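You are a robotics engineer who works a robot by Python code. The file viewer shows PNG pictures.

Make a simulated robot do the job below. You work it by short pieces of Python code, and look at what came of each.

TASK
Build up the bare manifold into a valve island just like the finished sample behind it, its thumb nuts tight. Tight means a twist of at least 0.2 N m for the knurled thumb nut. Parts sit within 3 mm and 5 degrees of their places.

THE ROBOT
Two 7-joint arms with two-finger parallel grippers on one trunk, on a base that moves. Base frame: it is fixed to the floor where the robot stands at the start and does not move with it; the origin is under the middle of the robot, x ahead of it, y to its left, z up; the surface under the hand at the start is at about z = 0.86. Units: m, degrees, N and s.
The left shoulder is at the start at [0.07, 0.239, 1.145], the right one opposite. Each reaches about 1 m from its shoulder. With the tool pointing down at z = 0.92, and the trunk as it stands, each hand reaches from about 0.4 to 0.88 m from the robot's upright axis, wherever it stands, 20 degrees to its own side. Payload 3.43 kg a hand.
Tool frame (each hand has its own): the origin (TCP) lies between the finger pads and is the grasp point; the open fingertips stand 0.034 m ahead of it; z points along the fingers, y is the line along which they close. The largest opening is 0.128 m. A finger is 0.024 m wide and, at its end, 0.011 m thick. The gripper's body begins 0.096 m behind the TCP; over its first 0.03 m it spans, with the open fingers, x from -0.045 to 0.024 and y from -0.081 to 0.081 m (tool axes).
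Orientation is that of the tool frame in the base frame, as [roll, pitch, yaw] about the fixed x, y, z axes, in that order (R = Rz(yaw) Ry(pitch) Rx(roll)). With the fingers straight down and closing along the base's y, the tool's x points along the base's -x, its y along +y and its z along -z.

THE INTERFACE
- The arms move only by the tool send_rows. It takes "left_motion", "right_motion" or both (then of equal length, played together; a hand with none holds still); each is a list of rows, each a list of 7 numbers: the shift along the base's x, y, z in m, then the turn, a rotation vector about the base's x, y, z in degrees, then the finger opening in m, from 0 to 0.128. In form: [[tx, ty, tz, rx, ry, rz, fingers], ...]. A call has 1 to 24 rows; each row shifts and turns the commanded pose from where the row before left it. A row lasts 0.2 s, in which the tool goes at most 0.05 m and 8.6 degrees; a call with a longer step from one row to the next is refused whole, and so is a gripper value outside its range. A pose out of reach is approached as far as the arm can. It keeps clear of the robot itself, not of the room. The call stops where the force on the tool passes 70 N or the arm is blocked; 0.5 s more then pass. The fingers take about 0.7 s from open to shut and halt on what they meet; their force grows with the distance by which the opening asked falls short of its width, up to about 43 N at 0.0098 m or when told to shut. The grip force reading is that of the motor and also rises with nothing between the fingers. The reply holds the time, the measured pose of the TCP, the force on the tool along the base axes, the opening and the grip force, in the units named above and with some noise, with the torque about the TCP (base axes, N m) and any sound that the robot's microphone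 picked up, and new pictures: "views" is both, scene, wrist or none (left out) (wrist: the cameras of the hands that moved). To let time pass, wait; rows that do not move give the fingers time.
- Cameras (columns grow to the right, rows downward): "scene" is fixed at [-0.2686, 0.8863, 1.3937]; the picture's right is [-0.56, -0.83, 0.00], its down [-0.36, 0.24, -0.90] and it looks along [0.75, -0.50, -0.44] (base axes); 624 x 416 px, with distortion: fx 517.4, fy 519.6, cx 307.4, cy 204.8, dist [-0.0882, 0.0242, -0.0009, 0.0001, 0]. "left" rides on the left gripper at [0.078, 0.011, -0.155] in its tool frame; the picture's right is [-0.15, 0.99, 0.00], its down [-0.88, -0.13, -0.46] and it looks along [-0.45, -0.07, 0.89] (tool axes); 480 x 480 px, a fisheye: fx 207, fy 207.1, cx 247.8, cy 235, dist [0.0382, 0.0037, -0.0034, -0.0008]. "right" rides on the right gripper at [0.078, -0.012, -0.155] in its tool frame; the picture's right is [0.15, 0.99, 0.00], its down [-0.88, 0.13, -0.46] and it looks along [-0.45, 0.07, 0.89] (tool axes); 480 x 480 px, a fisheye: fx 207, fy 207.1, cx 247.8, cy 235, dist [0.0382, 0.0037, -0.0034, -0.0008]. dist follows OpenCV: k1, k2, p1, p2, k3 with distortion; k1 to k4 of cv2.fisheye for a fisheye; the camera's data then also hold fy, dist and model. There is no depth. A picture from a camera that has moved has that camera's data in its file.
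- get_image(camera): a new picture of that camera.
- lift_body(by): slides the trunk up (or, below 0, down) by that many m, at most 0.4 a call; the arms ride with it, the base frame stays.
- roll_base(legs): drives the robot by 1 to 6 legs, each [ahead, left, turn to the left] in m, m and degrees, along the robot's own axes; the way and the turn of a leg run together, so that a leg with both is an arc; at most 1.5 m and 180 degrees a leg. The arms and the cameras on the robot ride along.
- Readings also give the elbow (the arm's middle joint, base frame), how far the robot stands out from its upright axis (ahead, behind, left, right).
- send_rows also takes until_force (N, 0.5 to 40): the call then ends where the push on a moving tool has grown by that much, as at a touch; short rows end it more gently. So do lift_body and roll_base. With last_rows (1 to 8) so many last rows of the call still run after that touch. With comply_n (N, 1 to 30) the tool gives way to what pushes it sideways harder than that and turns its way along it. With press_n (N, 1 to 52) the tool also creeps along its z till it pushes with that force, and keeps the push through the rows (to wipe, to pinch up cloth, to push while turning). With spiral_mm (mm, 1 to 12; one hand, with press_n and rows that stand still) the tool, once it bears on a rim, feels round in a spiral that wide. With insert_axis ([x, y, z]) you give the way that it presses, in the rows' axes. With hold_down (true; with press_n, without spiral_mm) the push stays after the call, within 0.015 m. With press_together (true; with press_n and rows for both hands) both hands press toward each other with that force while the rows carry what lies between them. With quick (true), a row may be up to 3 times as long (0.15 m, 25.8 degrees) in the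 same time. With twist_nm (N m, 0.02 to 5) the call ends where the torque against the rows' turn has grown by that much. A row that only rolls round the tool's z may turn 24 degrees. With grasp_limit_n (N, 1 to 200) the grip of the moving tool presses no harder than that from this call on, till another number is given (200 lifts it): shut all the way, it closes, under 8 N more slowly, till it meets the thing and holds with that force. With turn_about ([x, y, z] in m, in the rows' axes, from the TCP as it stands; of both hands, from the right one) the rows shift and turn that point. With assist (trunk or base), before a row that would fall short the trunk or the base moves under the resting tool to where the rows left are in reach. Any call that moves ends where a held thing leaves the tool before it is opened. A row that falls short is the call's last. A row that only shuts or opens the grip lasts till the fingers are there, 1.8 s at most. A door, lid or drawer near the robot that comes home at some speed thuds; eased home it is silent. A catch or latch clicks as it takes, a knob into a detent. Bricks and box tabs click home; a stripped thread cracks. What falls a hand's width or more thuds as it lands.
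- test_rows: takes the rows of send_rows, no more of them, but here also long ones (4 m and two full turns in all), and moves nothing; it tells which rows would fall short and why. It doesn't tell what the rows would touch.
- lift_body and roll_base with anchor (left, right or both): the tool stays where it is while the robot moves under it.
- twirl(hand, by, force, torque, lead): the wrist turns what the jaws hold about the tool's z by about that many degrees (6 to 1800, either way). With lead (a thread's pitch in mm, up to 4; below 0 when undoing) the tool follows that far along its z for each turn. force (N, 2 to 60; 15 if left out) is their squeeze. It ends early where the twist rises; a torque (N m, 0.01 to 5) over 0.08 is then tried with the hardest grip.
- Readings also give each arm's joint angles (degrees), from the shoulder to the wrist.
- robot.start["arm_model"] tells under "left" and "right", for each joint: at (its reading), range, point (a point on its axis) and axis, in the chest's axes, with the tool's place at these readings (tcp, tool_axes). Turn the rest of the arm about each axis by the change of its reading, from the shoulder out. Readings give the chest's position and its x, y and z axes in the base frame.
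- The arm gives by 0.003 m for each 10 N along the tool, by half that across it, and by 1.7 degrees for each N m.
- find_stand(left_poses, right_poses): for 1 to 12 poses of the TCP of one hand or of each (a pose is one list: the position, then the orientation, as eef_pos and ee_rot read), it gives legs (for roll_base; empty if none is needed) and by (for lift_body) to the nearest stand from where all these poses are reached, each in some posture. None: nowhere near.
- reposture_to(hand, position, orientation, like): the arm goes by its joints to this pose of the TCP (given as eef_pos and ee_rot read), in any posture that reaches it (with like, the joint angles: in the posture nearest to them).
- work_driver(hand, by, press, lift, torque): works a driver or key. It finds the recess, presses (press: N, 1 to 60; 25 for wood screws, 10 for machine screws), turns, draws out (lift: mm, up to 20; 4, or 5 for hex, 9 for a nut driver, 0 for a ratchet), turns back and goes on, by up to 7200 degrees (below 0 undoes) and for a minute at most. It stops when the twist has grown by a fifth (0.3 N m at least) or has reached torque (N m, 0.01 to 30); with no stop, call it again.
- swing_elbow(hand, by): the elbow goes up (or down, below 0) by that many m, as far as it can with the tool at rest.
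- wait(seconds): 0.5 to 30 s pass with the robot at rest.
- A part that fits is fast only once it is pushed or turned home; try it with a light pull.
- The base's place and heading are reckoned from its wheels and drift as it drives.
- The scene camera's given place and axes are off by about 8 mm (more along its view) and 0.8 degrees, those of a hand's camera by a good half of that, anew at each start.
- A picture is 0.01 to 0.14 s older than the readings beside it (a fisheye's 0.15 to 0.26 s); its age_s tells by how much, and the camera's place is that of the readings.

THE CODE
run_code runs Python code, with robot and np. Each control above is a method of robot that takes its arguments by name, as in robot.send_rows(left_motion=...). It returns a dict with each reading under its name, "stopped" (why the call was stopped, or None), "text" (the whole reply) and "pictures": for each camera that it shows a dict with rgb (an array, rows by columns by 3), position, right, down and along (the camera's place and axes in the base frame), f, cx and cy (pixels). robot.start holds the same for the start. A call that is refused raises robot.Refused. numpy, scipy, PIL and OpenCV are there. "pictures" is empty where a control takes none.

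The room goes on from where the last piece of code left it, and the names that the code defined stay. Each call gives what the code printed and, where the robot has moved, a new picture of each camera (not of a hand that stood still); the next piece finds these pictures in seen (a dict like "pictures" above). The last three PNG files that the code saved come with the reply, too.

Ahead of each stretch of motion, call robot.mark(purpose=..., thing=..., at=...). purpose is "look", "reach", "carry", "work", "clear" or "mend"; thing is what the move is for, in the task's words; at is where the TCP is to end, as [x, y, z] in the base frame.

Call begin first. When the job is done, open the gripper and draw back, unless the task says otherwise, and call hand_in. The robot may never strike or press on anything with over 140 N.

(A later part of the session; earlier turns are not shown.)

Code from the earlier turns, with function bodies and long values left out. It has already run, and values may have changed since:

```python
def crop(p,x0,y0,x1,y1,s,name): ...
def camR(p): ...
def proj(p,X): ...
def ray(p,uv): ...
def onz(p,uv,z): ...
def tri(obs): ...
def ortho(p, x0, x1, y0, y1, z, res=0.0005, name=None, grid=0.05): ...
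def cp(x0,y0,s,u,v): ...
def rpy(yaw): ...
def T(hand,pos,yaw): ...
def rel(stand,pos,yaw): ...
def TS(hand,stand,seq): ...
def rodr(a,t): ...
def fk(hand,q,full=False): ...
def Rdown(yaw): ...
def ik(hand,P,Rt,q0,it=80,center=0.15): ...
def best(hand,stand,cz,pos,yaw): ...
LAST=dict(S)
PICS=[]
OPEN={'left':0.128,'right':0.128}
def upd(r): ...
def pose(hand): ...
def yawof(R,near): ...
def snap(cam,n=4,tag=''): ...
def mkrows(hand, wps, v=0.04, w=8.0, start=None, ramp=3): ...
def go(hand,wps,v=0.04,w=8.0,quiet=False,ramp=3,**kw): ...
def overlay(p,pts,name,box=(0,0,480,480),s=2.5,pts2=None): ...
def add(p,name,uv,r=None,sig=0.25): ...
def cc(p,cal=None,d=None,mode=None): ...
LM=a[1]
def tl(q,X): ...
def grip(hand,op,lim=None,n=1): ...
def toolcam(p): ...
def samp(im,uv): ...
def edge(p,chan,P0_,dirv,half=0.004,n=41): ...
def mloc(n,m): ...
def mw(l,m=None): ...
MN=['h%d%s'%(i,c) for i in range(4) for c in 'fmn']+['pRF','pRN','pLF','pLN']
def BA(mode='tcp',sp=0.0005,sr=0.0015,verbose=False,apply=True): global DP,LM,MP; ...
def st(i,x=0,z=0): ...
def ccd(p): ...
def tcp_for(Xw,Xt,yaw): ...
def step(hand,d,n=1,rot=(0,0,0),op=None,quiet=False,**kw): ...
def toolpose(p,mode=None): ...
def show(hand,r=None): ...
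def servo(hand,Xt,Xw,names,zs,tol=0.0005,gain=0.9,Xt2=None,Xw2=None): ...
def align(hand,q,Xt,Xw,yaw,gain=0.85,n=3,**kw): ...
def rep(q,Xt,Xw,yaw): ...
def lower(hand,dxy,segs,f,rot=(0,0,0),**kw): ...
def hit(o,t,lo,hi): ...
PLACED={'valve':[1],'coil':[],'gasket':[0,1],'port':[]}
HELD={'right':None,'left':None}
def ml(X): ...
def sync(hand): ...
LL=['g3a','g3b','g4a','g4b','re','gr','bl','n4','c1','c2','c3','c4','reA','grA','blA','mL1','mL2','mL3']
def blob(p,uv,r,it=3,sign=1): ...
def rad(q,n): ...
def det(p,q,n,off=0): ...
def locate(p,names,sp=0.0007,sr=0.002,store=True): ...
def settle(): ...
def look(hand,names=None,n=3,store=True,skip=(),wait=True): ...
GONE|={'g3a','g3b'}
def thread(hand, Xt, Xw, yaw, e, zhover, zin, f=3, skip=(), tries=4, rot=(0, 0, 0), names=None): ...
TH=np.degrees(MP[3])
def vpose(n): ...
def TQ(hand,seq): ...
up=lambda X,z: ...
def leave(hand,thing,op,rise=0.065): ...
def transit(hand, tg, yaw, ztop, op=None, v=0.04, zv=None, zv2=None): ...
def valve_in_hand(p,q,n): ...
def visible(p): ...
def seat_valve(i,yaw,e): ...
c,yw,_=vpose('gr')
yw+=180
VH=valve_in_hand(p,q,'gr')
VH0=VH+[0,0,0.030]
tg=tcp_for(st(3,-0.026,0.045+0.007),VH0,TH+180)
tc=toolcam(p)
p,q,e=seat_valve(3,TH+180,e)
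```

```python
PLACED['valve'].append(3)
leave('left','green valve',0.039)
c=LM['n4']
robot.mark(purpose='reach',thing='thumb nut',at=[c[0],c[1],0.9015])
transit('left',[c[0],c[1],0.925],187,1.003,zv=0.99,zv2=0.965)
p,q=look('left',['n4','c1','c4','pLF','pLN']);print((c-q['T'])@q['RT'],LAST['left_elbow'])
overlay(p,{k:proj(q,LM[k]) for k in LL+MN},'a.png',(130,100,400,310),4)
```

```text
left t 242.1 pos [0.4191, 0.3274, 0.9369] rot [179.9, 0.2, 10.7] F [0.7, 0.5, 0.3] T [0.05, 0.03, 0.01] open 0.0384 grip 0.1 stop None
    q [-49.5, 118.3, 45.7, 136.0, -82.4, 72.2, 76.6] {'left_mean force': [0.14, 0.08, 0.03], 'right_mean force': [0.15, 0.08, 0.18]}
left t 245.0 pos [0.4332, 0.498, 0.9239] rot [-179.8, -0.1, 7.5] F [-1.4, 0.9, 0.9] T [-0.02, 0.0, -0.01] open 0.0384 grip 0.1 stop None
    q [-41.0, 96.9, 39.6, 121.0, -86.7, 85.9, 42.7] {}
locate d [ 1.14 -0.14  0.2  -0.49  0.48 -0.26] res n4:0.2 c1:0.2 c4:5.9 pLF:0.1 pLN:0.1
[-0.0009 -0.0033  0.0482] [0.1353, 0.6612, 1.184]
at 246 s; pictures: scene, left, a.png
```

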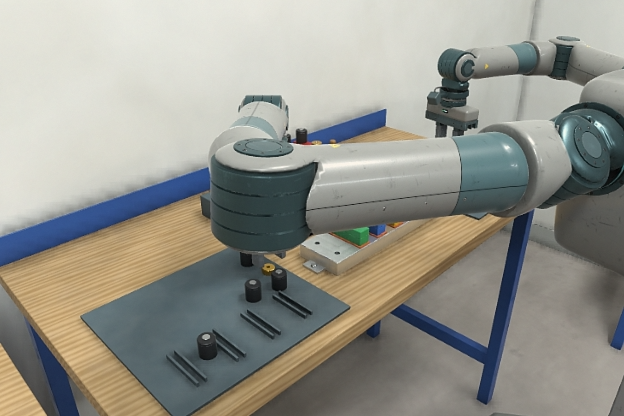

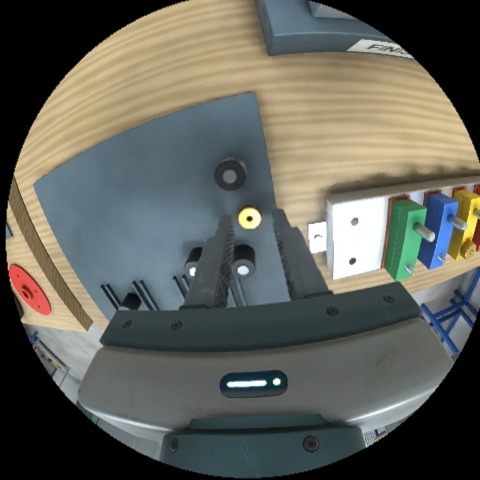

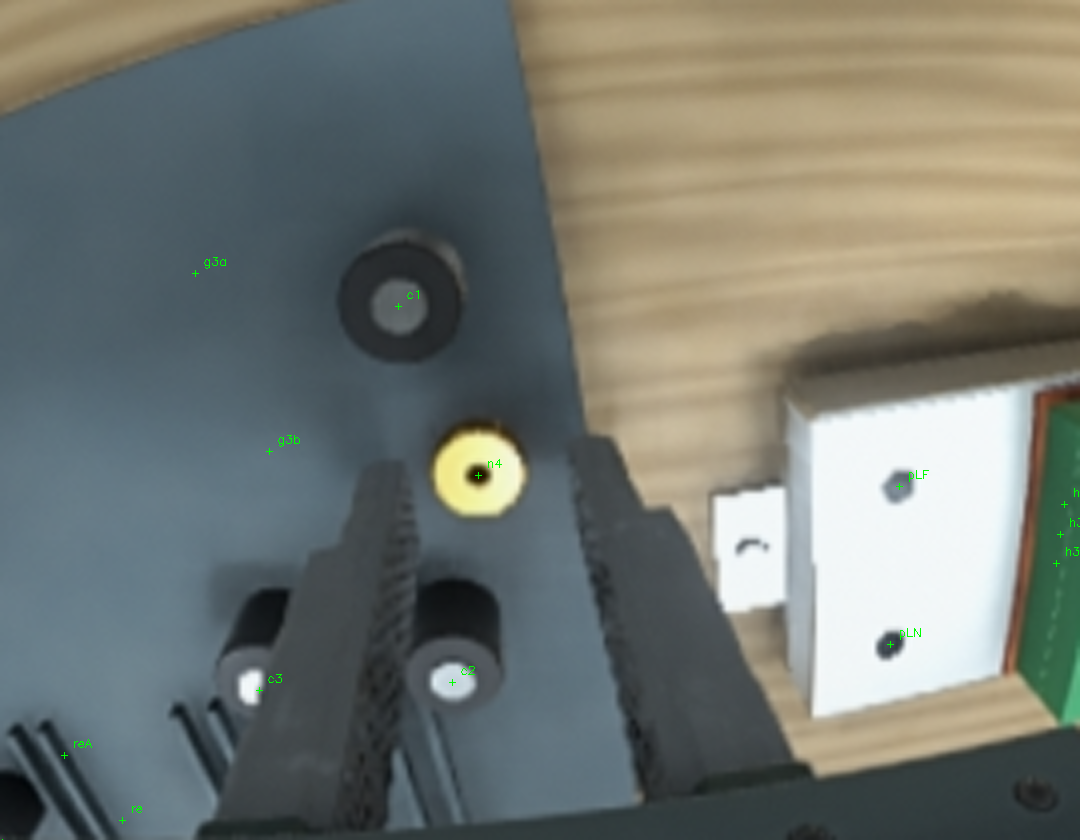

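```python
def pick_nut(hand,q,n,yaw,names):
    align(hand,q,np.array([0,0,0.026]),LM[n],yaw,gain=0.95,n=4)
    grip(hand,0.0,25)
    p,q=look(hand,names,wait=False);GONE.add(n)
    zt=((LM[n]-q['T'])@q['RT'])[2]
    tc=toolcam(p);NT=onz(tc,blob(p,proj(tc,[0,0,zt]),4.8,6),zt);print('nut in hand',NT)
    crop(p,210,180,290,260,10,'a.png')
    assert 0.021<LAST[hand+'_opening']<0.024 and np.linalg.norm(NT[:2])<0.0025
    HELD[hand]=([-.016,-.016,0.024],[.016,.016,0.039])
    return NT+[0,0,0.0115]
NB=pick_nut('left',q,'n4',187,['c1','pLF','pLN'])
ny=225
tg=tcp_for(st(3,-0.026,0.045+0.007),NB,ny);print(tg)
robot.mark(purpose='carry',thing='thumb nut',at=[tg[0],tg[1],0.963])
transit('left',tg,ny,1.0,zv=0.965,zv2=0.992)
p,q=look('left');e=rep(q,NB,st(3,-.026,.045),ny);print(LAST['left_elbow'])
overlay(p,{**{k:proj(q,LM[k]) for k in visible(p)},**{'S%d'%i:proj(q,st(i,-.026,.045)) for i in range(4)}},'b.png',(100,60,420,320),3.5)
```

```text
left t 246.9 pos [0.432, 0.5011, 0.9016] rot [180.0, 0.0, 6.9] F [0.3, -0.4, 0.4] T [0.0, -0.03, 0.02] open 0.0384 grip 0.0 stop None
    q [-42.6, 96.5, 37.8, 120.7, -88.7, 83.2, 41.8] {}
left t 247.8 pos [0.4318, 0.5013, 0.9014] rot [180.0, 0.2, 6.7] F [-0.6, 0.3, 1.1] T [0.0, 0.03, 0.02] open 0.0227 grip 24.4 stop None
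    q [-42.6, 96.6, 37.7, 120.4, -88.4, 83.1, 41.4] {'left_mean force': [0.38, -0.13, -0.18], 'right_mean force': [0.25, -0.01, 0.13]}
locate d [ 0.73  0.61 -0.76  0.83 -0.    0.79] res c1:0.0 pLF:0.1 pLN:0.0
nut in hand [-0.0002 -0.      0.0255]
[0.3956 0.3219 0.9768]
left t 250.6 pos [0.3978, 0.3236, 0.9767] rot [180.0, -0.1, 44.9] F [-0.2, 0.5, -1.1] T [-0.03, 0.0, -0.04] open 0.0224 grip 23.7 stop None
    q [-42.4, 117.1, 46.4, 138.9, -76.6, 75.8, 111.4] {}
locate d [ 0.82  1.04 -0.09  1.19  0.69  1.49] res pRN:0.2 pLF:0.5 pLN:0.1 n1:0.1 c1:0.1 c2:0.1 c3:0.1
ERR mm [2.82 2.72 6.56] rot deg [0.2  0.   0.02]
[0.2318, 0.6107, 1.2924]
at 251 s; pictures: scene, left, a.png, b.png
```

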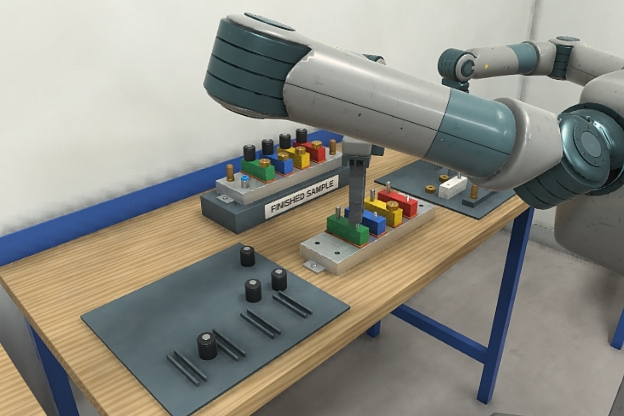

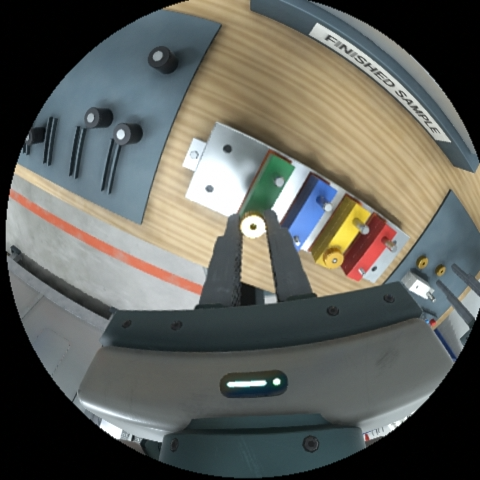

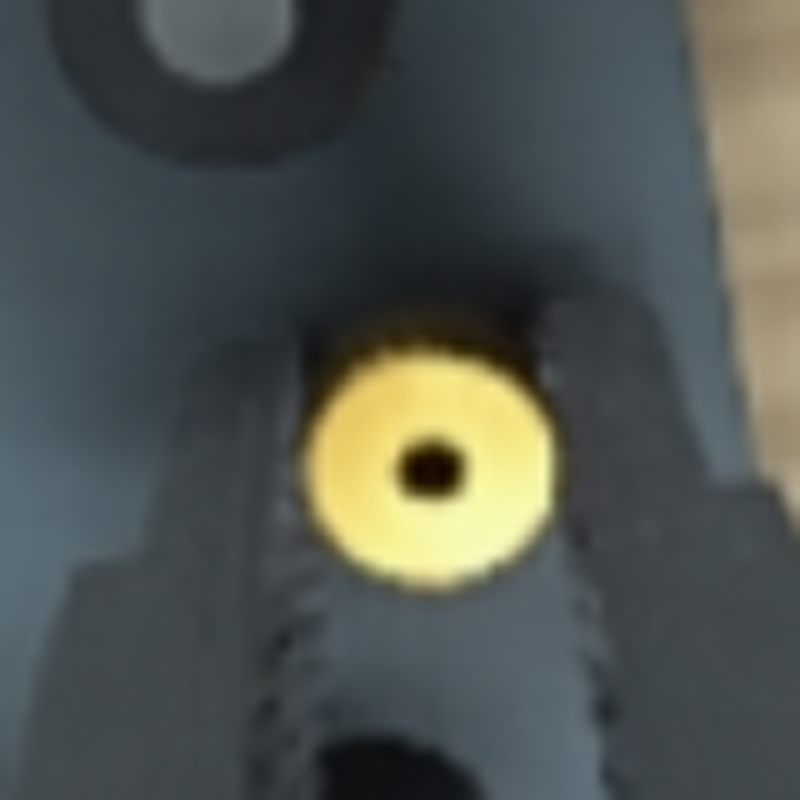

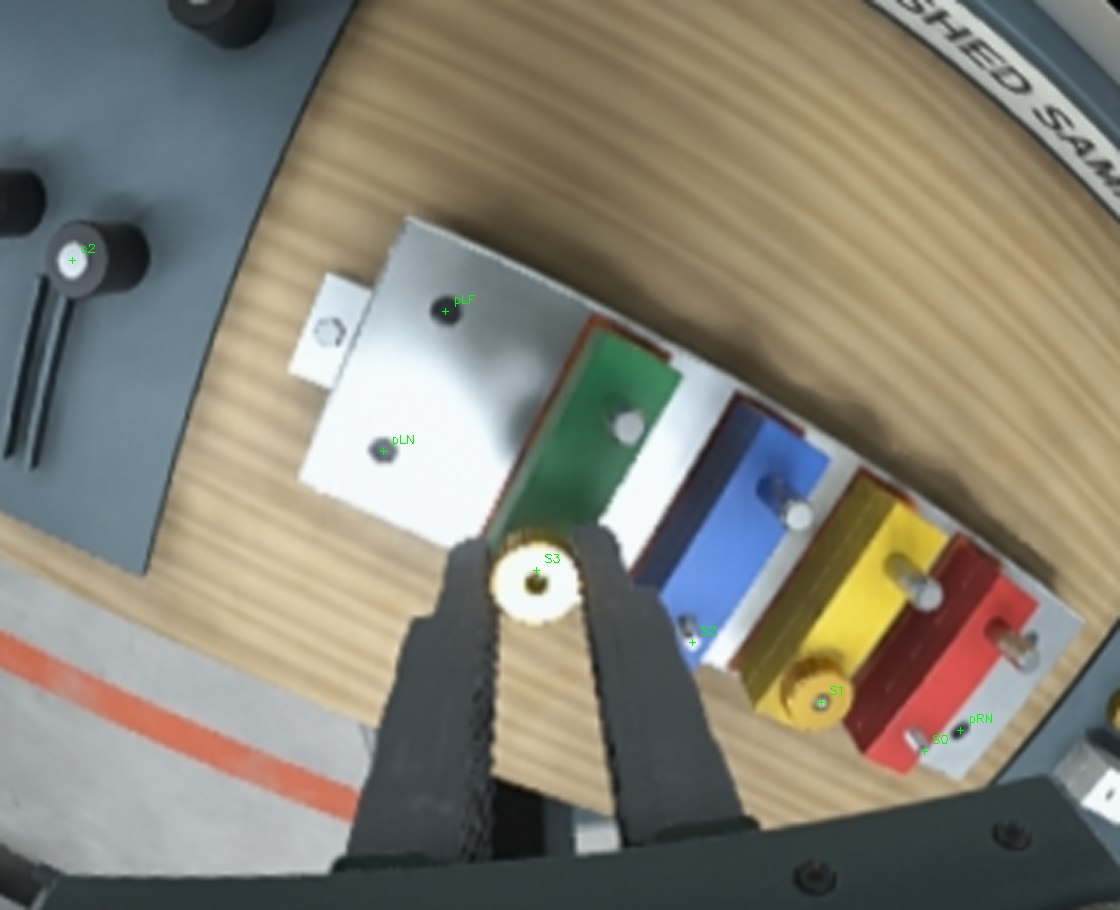

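```python
lnut=p
for i,uv in enumerate([(1027,653),(925,594),(797,514),(627,427)]): add(lnut,'A%d'%i,cp(100,60,3.5,*uv),sig=.4)
p,q,e=thread('left',NB,st(3,-.026,.045),ny,e,0.0025,-0.008,f=4)
crop(p,210,180,290,260,10,'a.png')
```

```text
left t 252.0 pos [0.3942, 0.3215, 0.972] rot [180.0, -0.1, 44.9] F [0.7, -0.2, -0.8] T [0.06, 0.03, 0.01] open 0.0224 grip 24.1 stop None
    q [-42.7, 117.4, 46.2, 139.5, -77.0, 75.3, 112.2] {}
locate d [1.36 0.92 1.12 2.15 0.38 1.4 ] res pRN:0.1 pLF:0.5 pLN:0.4 n1:0.1 c1:0.1 c2:0.1 c3:0.2
ERR mm [ 0.11 -0.37  3.69] rot deg [ 0.23 -0.06  0.04]
left t 254.0 pos [0.394, 0.3202, 0.9681] rot [179.9, -0.2, 44.9] F [1.5, -0.3, 1.5] T [0.04, -0.02, -0.02] open 0.0224 grip 23.9 stop stopped in row 5 (left hand): the force on the tool changed by as much as was asked; the commanded pose now lies on the row's line, as far along as the tool got
    q [-43.0, 117.4, 45.7, 140.0, -78.0, 74.7, 112.7] {}
locate d [ 0.13  1.28  0.38 -0.    2.26  1.37] res pRN:0.5 pLF:0.6 pLN:0.2 n1:0.3 c1:0.1 c2:0.1 c3:0.1
ERR mm [-1.22 -0.2  -0.78] rot deg [0.18 0.02 0.06]
meanF [1.12, 0.72, 0.91]
left t 256.2 pos [0.3952, 0.3211, 0.9617] rot [180.0, 0.0, 44.8] F [-1.4, 0.0, 0.8] T [-0.05, 0.04, 0.0] open 0.0224 grip 23.7 stop stopped in row 6 (left hand): the force on the tool changed by as much as was asked; the commanded pose now lies on the row's line, as far along as the tool got
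    q [-43.8, 117.6, 45.1, 139.8, -78.9, 73.9, 112.7] {}
locate d [ 0.42  0.5   0.44  2.14  0.05 -0.26] res pLF:0.2 pLN:0.2 c1:0.1 c2:0.1 c3:0.1
ERR mm [-0.35  0.07 -8.03] rot deg [ 0.17  0.   -0.1 ]
meanF [-1.58, -0.65, 0.51]
at 257 s; pictures: scene, left, a.png
```

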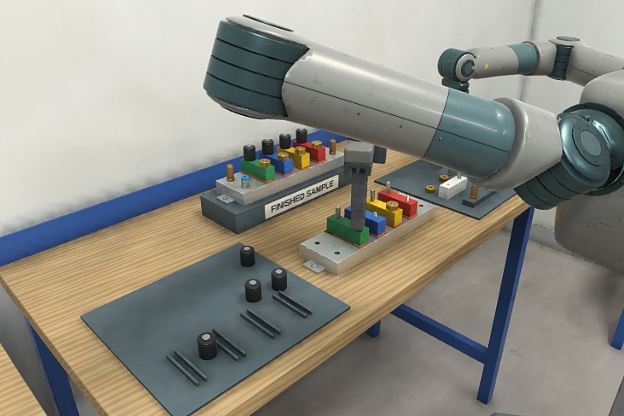

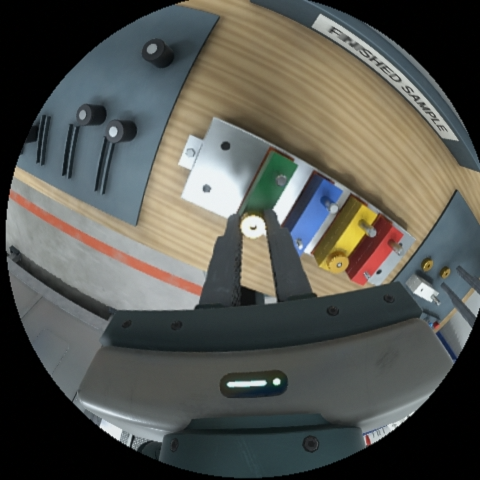

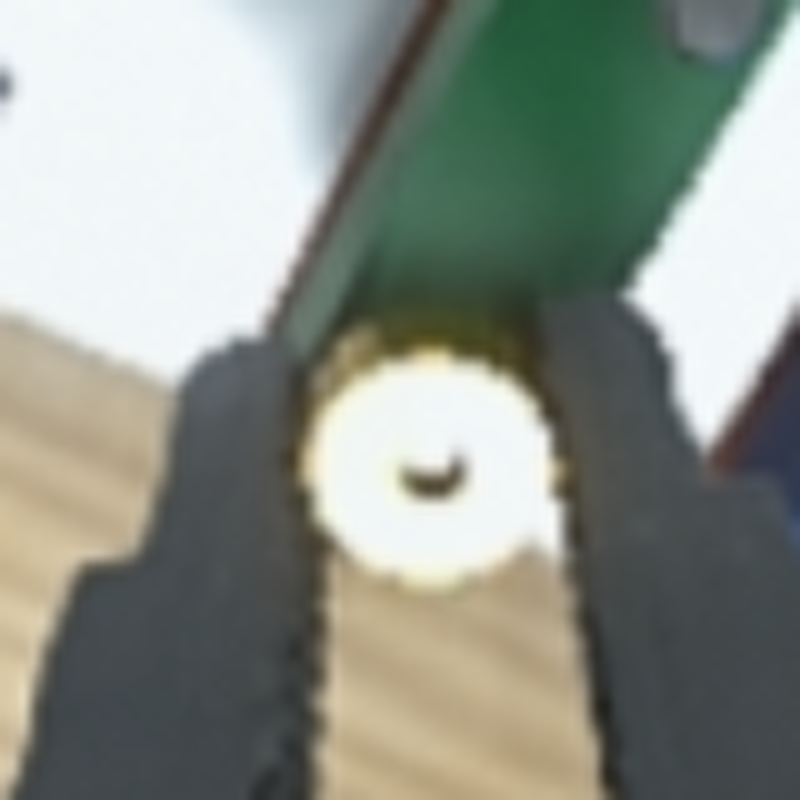

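```python
def screw(hand,i,first=220):
    P_,_=pose(hand)
    robot.mark(purpose='work',thing='thumb nut',at=[float(P_[0]),float(P_[1]),0.958])
    rows=[[0,0,0,0,0,-20,0]]*int(first/20)
    t=robot.test_rows(**{hand+'_motion':rows})['text'];assert 'every row' in t,t
    r=upd(robot.send_rows(**{hand+'_motion':rows},press_n=4,twist_nm=0.2));show(hand)
    if r['stopped']: return
    r=upd(robot.twirl(hand=hand,by=1700,force=15,torque=0.3,lead=1.0));show(hand)
    OPEN[hand]=r[hand+'_opening'];HELD[hand]=None
    yw=sync(hand);print(yw)
    p,q=look(hand,store=False,wait=False);e=rep(q,np.array([0,0,0.0375]),st(i,-.026,.045),yw)
    crop(p,210,180,290,260,10,'a.png')
    s_=snap('scene');crop(s_,315,180,435,260,9,'b.png')
screw('left',3)
```

```text
left t 259.9 pos [0.3962, 0.3222, 0.9605] rot [-179.7, 0.1, -174.8] F [0.8, -0.3, 2.8] T [0.0, 0.02, 0.02] open 0.0224 grip 24.3 stop None
    q [-45.9, 116.2, 47.8, 139.7, -79.1, 75.4, -107.2] {}
left t 324.2 pos [0.3956, 0.3218, 0.9586] rot [179.7, -0.4, -102.8] F [0.4, -0.5, 0.1] T [-0.02, 0.01, 0.02] open 0.0352 grip 0.1 stop the twist at the wrist rose to the torque asked for
    q [-29.4, 130.1, 21.9, 139.4, -75.0, 55.9, -40.1] {'left_mean force': [-0.44, 0.66, 0.27], 'right_mean force': [-0.03, 0.32, 0.01], 'fingers rolled': 1243.0, 'strokes': 10}
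77.20000000000005
locate d [-0.22 -0.55  0.65 -0.8   0.84 -0.37] res pRF:0.2 pRN:0.2 pLF:0.0
ERR mm [  0.46  -0.9  -10.63] rot deg [-0.34  0.45  0.04]
at 324 s; pictures: scene, left, a.png, b.png
```

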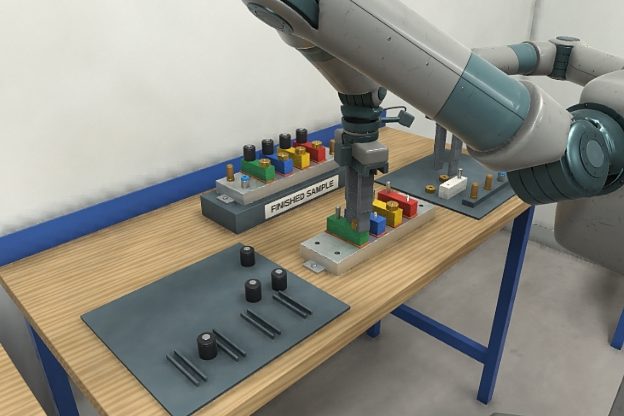

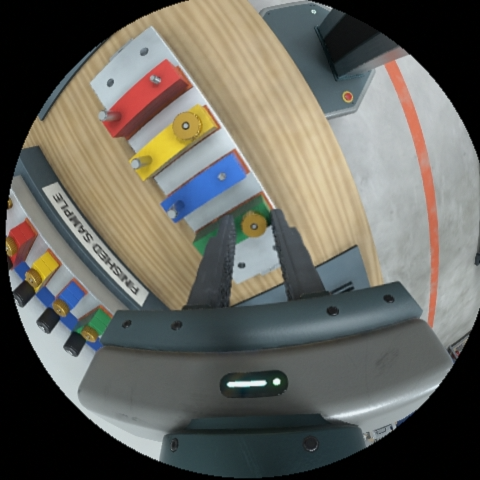

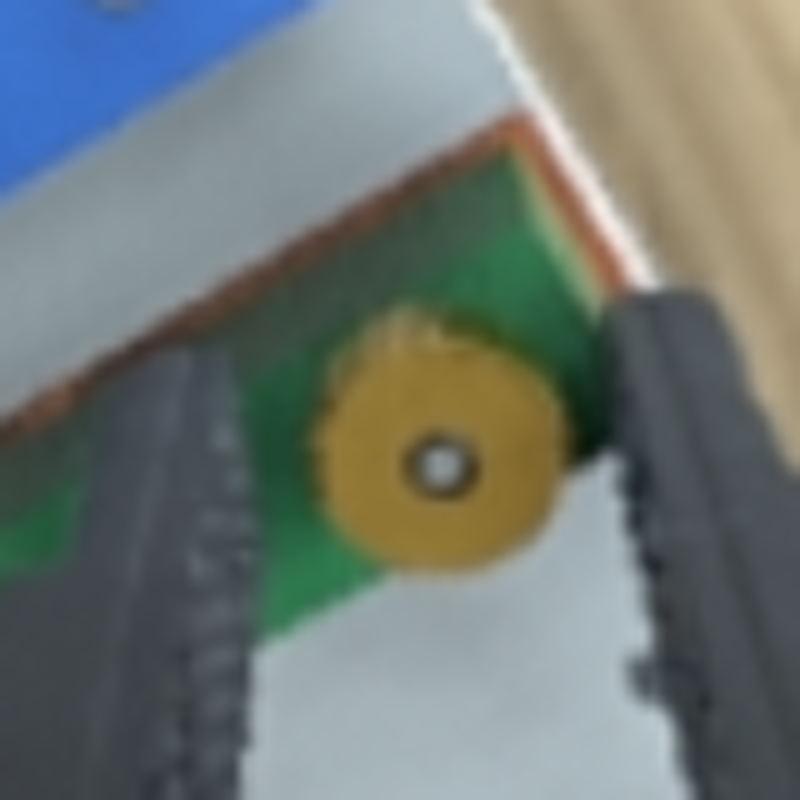

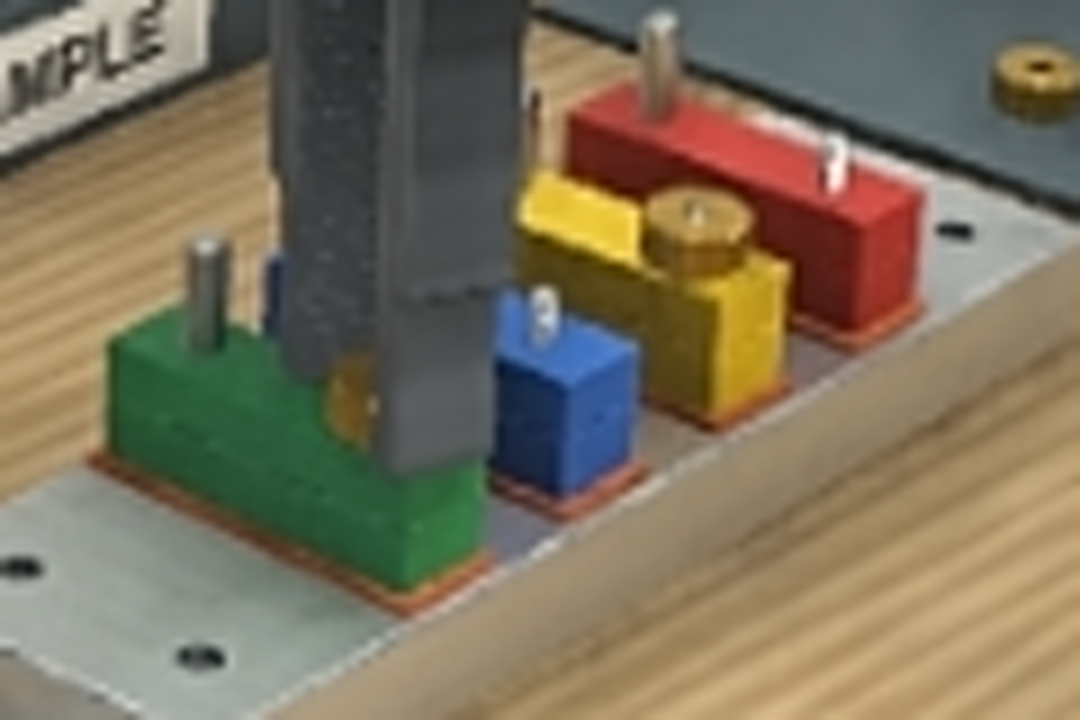

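```python
lnut2=PICS[-2]
c=LM['c3']
robot.mark(purpose='reach',thing='coil',at=[c[0],c[1],0.911])
transit('left',[c[0],c[1],0.945],95,1.0,op=0.044,zv=0.987,zv2=0.975)
p,q=look('left');print((c-q['T'])@q['RT'],LAST['left_elbow'])
crop(p,150,130,350,300,5,'c.png')
print(TQ('right',[(up(LM['n2'],.90),-90),(up(LM['n2'],1),-90),(up(st(2,-.026),1.0),TH),(up(st(2,-.026),.957),TH),(up(st(2,-.026),.957),TH-220)]))
robot.mark(purpose='reach',thing='thumb nut',at=[LM['n2'][0],LM['n2'][1],0.9015])
p,q=look('right',['n1','n2','wh'],wait=False);print((LM['n2']-q['T'])@q['RT'])
NB=pick_nut('right',q,'n2',-90,['n1','wh'])
ny=TH
tg=tcp_for(st(0,-0.026,0.045+0.007),NB,ny);print(tg)
robot.mark(purpose='carry',thing='thumb nut',at=[tg[0],tg[1],0.963])
transit('right',tg,ny,1.0,zv=0.965,zv2=0.992)
p,q=look('right');e=rep(q,NB,st(0,-.026,.045),ny)
overlay(p,{**{k:proj(q,LM[k]) for k in visible(p)},**{'S%d'%i:proj(q,st(i,-.026,.045)) for i in range(4)}},'b.png',(100,130,440,320),3.5)
```

```text
left t 327.1 pos [0.3781, 0.5609, 0.9445] rot [180.0, 0.1, -84.8] F [0.0, -0.2, 0.0] T [0.01, -0.01, 0.0] open 0.0424 grip 0.1 stop None
    q [17.9, 108.3, -27.2, 120.7, -79.2, 74.2, -62.6] {}
locate d [ 0.42 -0.15  0.11 -1.37  0.46  1.51] res pLF:0.3 pLN:0.1 c1:0.3 c2:0.1 c3:0.1
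[-0.0011  0.0002  0.0485] [0.0607, 0.651, 1.2692]
every row is in reach
locate d [ 0.81  0.38 -0.06 -0.41 -0.43  0.41] res n1:0.1 n2:0.1 wh:0.1
[ 0.0009 -0.001   0.0493]
right t 328.8 pos [0.5369, -0.0859, 0.9018] rot [-179.8, -0.1, 90.2] F [0.6, -0.7, -0.4] T [0.01, 0.02, -0.05] open 0.0367 grip 0.1 stop None
    q [90.1, 28.7, -91.0, 111.8, -90.1, 89.0, -7.1] {}
right t 329.5 pos [0.5361, -0.0842, 0.9017] rot [-179.9, 0.3, 90.0] F [-0.1, -0.9, -0.1] T [0.0, 0.01, -0.01] open 0.022 grip 19.7 stop None
    q [90.2, 28.5, -91.1, 111.8, -90.2, 89.2, -6.8] {'left_mean force': [0.06, 0.15, 0.08], 'right_mean force': [0.15, -0.31, -0.06]}
locate d [ 0.49 -0.31  0.18  0.23 -0.05  0.16] res n1:0.0 wh:0.0
nut in hand [ 0.0002 -0.0001  0.0262]
[0.4274 0.1599 0.9775]
right t 333.7 pos [0.4307, 0.1591, 0.9776] rot [180.0, -0.2, -169.1] F [0.1, 0.2, 0.0] T [0.0, 0.01, 0.01] open 0.022 grip 25.4 stop None
    q [94.0, -4.5, -83.0, 101.8, -84.8, 95.5, -84.1] {}
locate d [-0.25  0.3  -0.11 -0.64  0.39 -0.95] res pRN:0.2 pLF:0.0 pLN:0.1 n1:0.2 wh:0.0
ERR mm [3.5  0.26 6.55] rot deg [-0.05  0.3  -0.25]
at 334 s; pictures: scene, right, left, c.png, a.png, b.png
```

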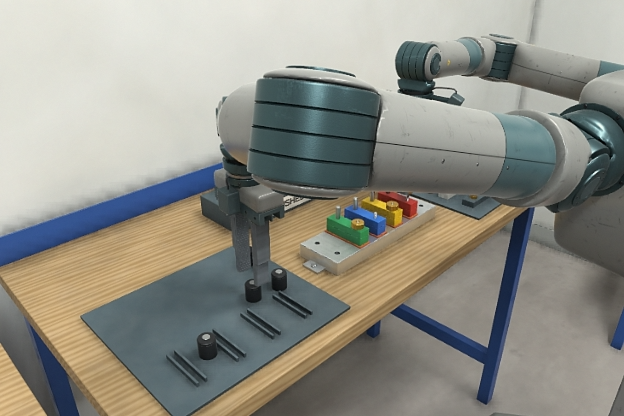

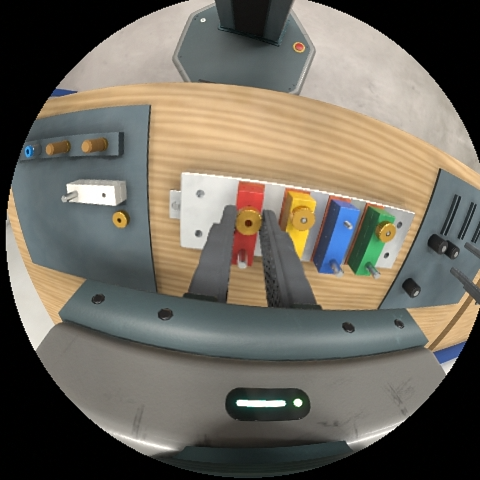

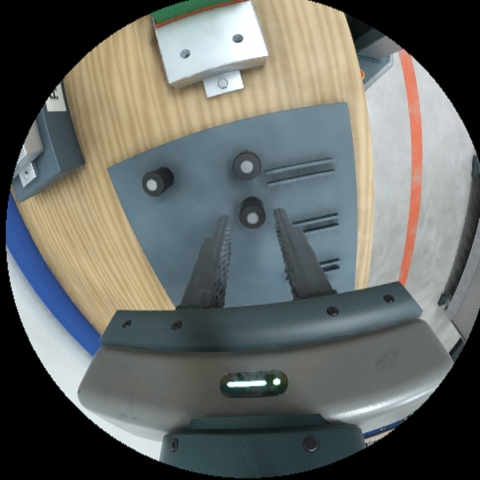

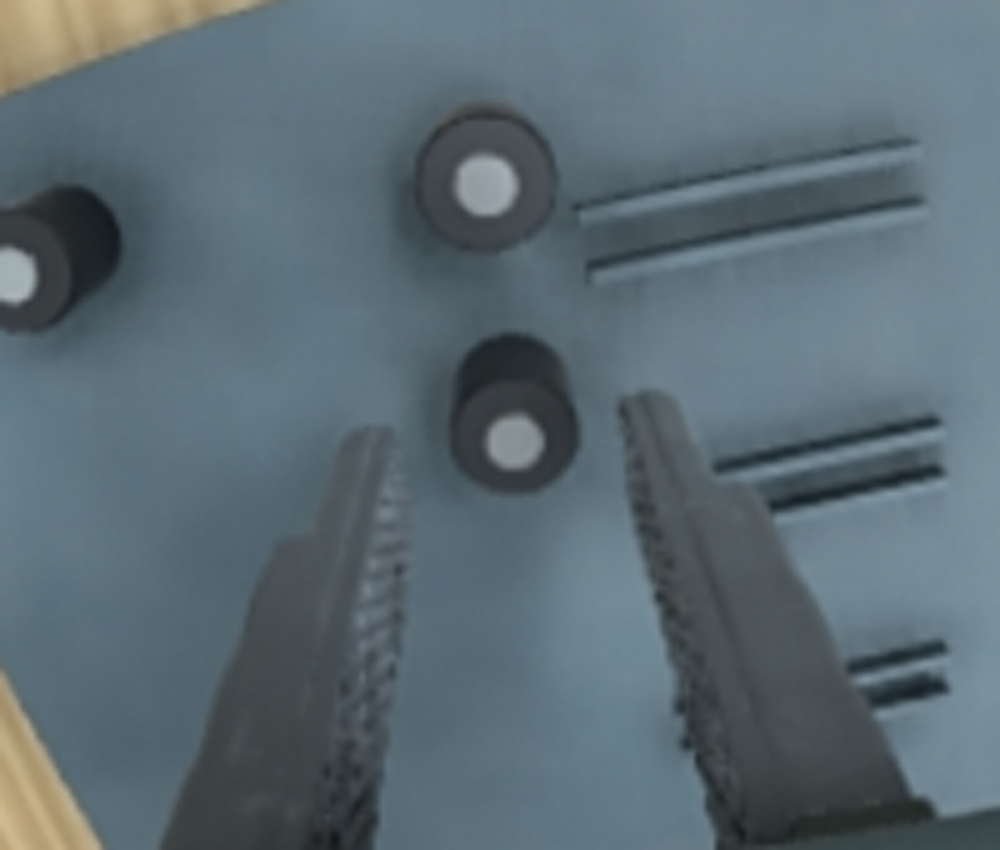

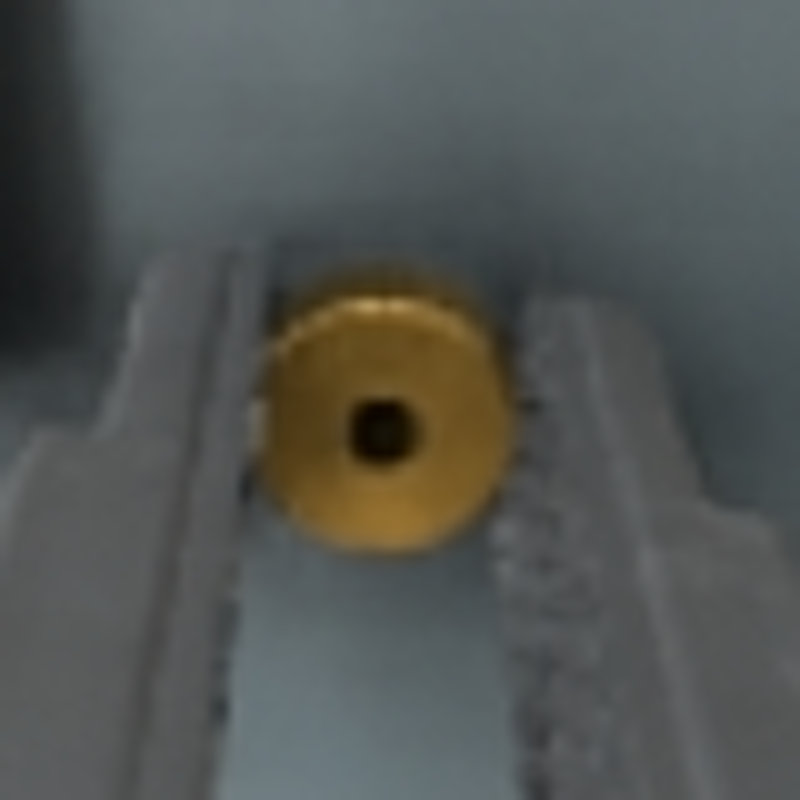

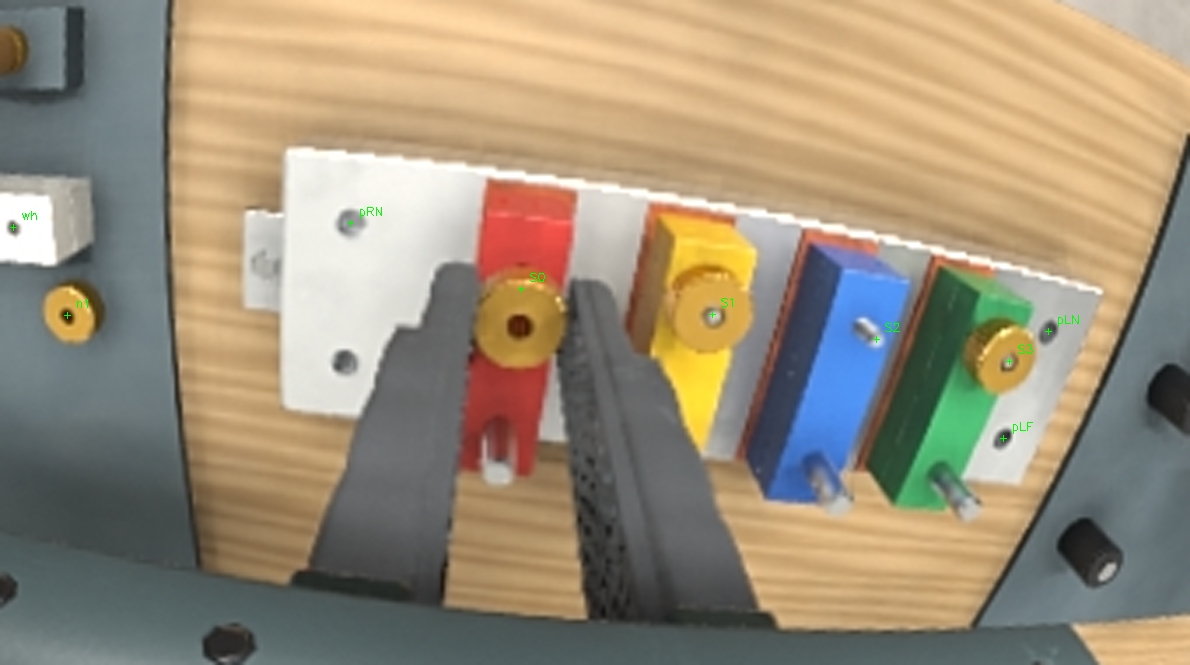

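```python
p,q,e=thread('right',NB,st(0,-.026,.045),ny,e,0.0025,-0.008,f=4,names=['pRN','pRF','pLF','pLN','n1','wh'])
if -0.0095<e[2]<-0.0063: screw('right',0)
```

```text
right t 335.0 pos [0.4265, 0.159, 0.9745] rot [180.0, -0.2, -169.1] F [0.1, 0.7, -0.2] T [-0.02, -0.02, 0.0] open 0.022 grip 25.9 stop None
    q [93.7, -4.5, -83.3, 102.3, -85.0, 95.3, -83.7] {}
locate d [ 0.39  0.46 -0.45 -0.6   0.85 -1.11] res pRN:0.9 pRF:0.2 pLF:0.0 pLN:0.1 n1:0.2 wh:0.1
ERR mm [1.07 0.04 2.98] rot deg [-0.11  0.25 -0.24]
right t 337.8 pos [0.4264, 0.1591, 0.9628] rot [180.0, -0.2, -169.1] F [0.5, 2.6, -0.3] T [0.02, -0.04, -0.02] open 0.022 grip 25.4 stop stopped in row 8 (right hand): the force on the tool changed by as much as was asked; the commanded pose now lies on the row's line, as far along as the tool got
    q [92.9, -4.5, -84.1, 102.7, -86.0, 94.7, -83.4] {}
locate d [ 0.37  0.87  0.09 -1.83  0.11 -1.69] res pRN:1.0 pRF:0.2 pLF:0.0 pLN:0.1 n1:0.2 wh:0.3
ERR mm [ 0.02  0.72 -7.41] rot deg [-0.06  0.23 -0.25]
meanF [0.37, 2.06, -0.16]
right t 341.5 pos [0.4264, 0.1604, 0.9629] rot [-179.8, -0.2, -29.0] F [-0.4, 3.5, 2.1] T [0.01, 0.0, -0.01] open 0.022 grip 25.9 stop None
    q [99.7, -4.3, -90.8, 102.9, -81.3, 86.4, 135.9] {}
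right t 407.1 pos [0.4271, 0.1594, 0.9595] rot [179.8, 0.6, 44.2] F [0.1, -0.3, 0.6] T [0.0, 0.05, 0.01] open 0.0367 grip 0.1 stop the twist at the wrist rose to the torque asked for
    q [100.5, -4.6, -91.8, 102.2, -80.1, 85.6, 62.0] {'left_mean force': [0.01, 0.44, -0.1], 'right_mean force': [-0.25, 0.48, -0.11], 'fingers rolled': 1247.0, 'strokes': 10}
-135.8
locate d [-0.37  0.2   0.47  0.36  0.1  -2.49] res pRF:0.2 pLF:0.1 pLN:0.1 n1:0.3
ERR mm [ -0.15  -0.58 -10.58] rot deg [-0.51  0.3  -0.18]
at 407 s; pictures: scene, right, a.png, b.png
```

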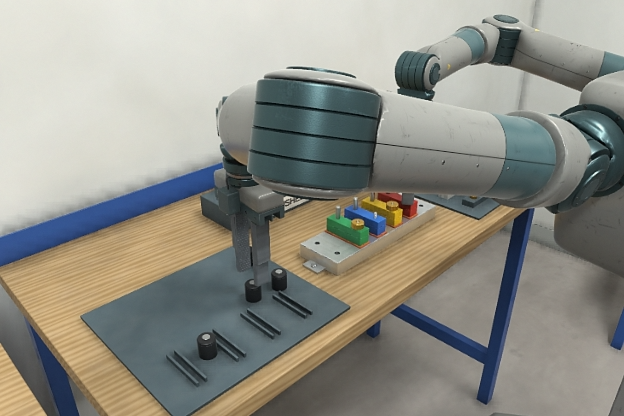

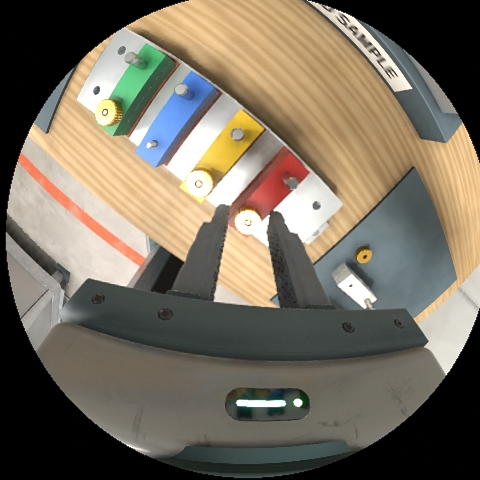

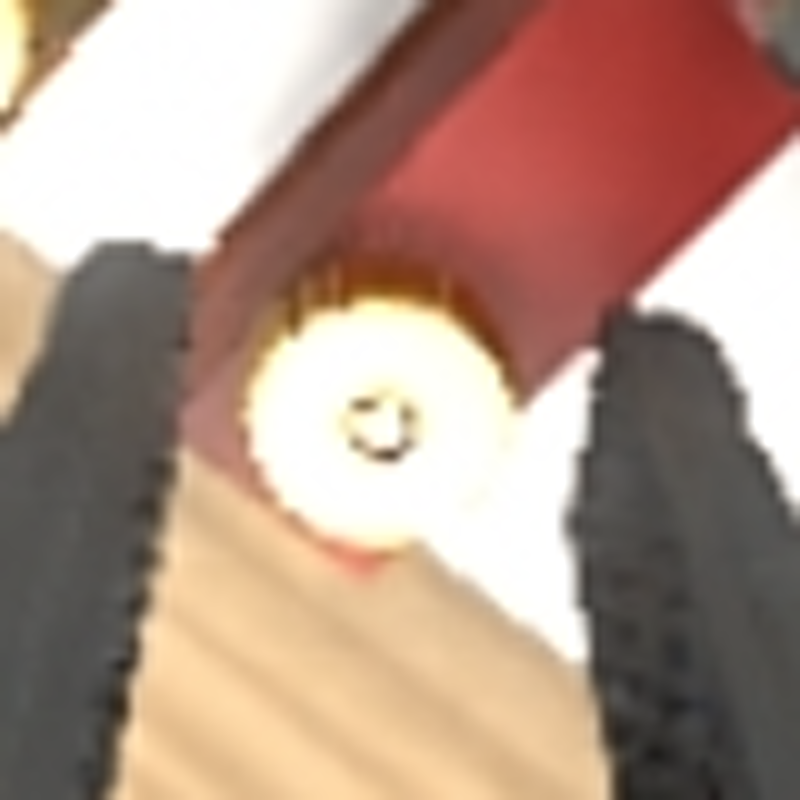

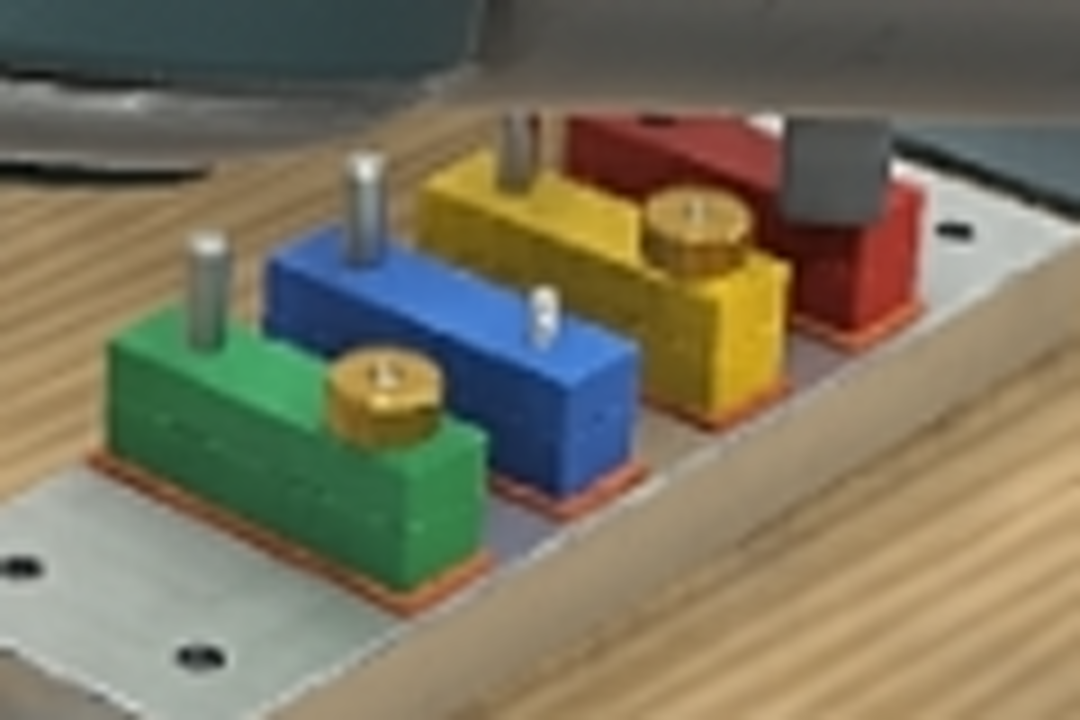

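```python
rnut=PICS[-2]
c=LM['n1']
robot.mark(purpose='reach',thing='thumb nut',at=[c[0],c[1],0.9015])
transit('right',[c[0],c[1],0.935],TH,0.998,zv=0.985,zv2=0.97)
p,q=look('right',['n1','wh','pRN','pRF']);print((c-q['T'])@q['RT'])
crop(p,150,130,350,300,5,'c.png')
crop(rnut,80,30,340,250,4,'b.png')
```

```text
right t 412.2 pos [0.5119, -0.0048, 0.9348] rot [-180.0, -0.5, -168.8] F [-0.5, 0.8, -0.5] T [-0.02, -0.02, 0.01] open 0.0367 grip 0.1 stop None
    q [89.1, 18.3, -84.4, 109.7, -88.7, 95.2, -99.6] {}
locate d [ 0.93 -0.62 -0.26  0.14 -0.52 -0.79] res n1:0.1 wh:0.1 pRN:0.1 pRF:0.2
[-0.0002 -0.0017  0.0589]
at 413 s; pictures: scene, right, c.png, b.png
```

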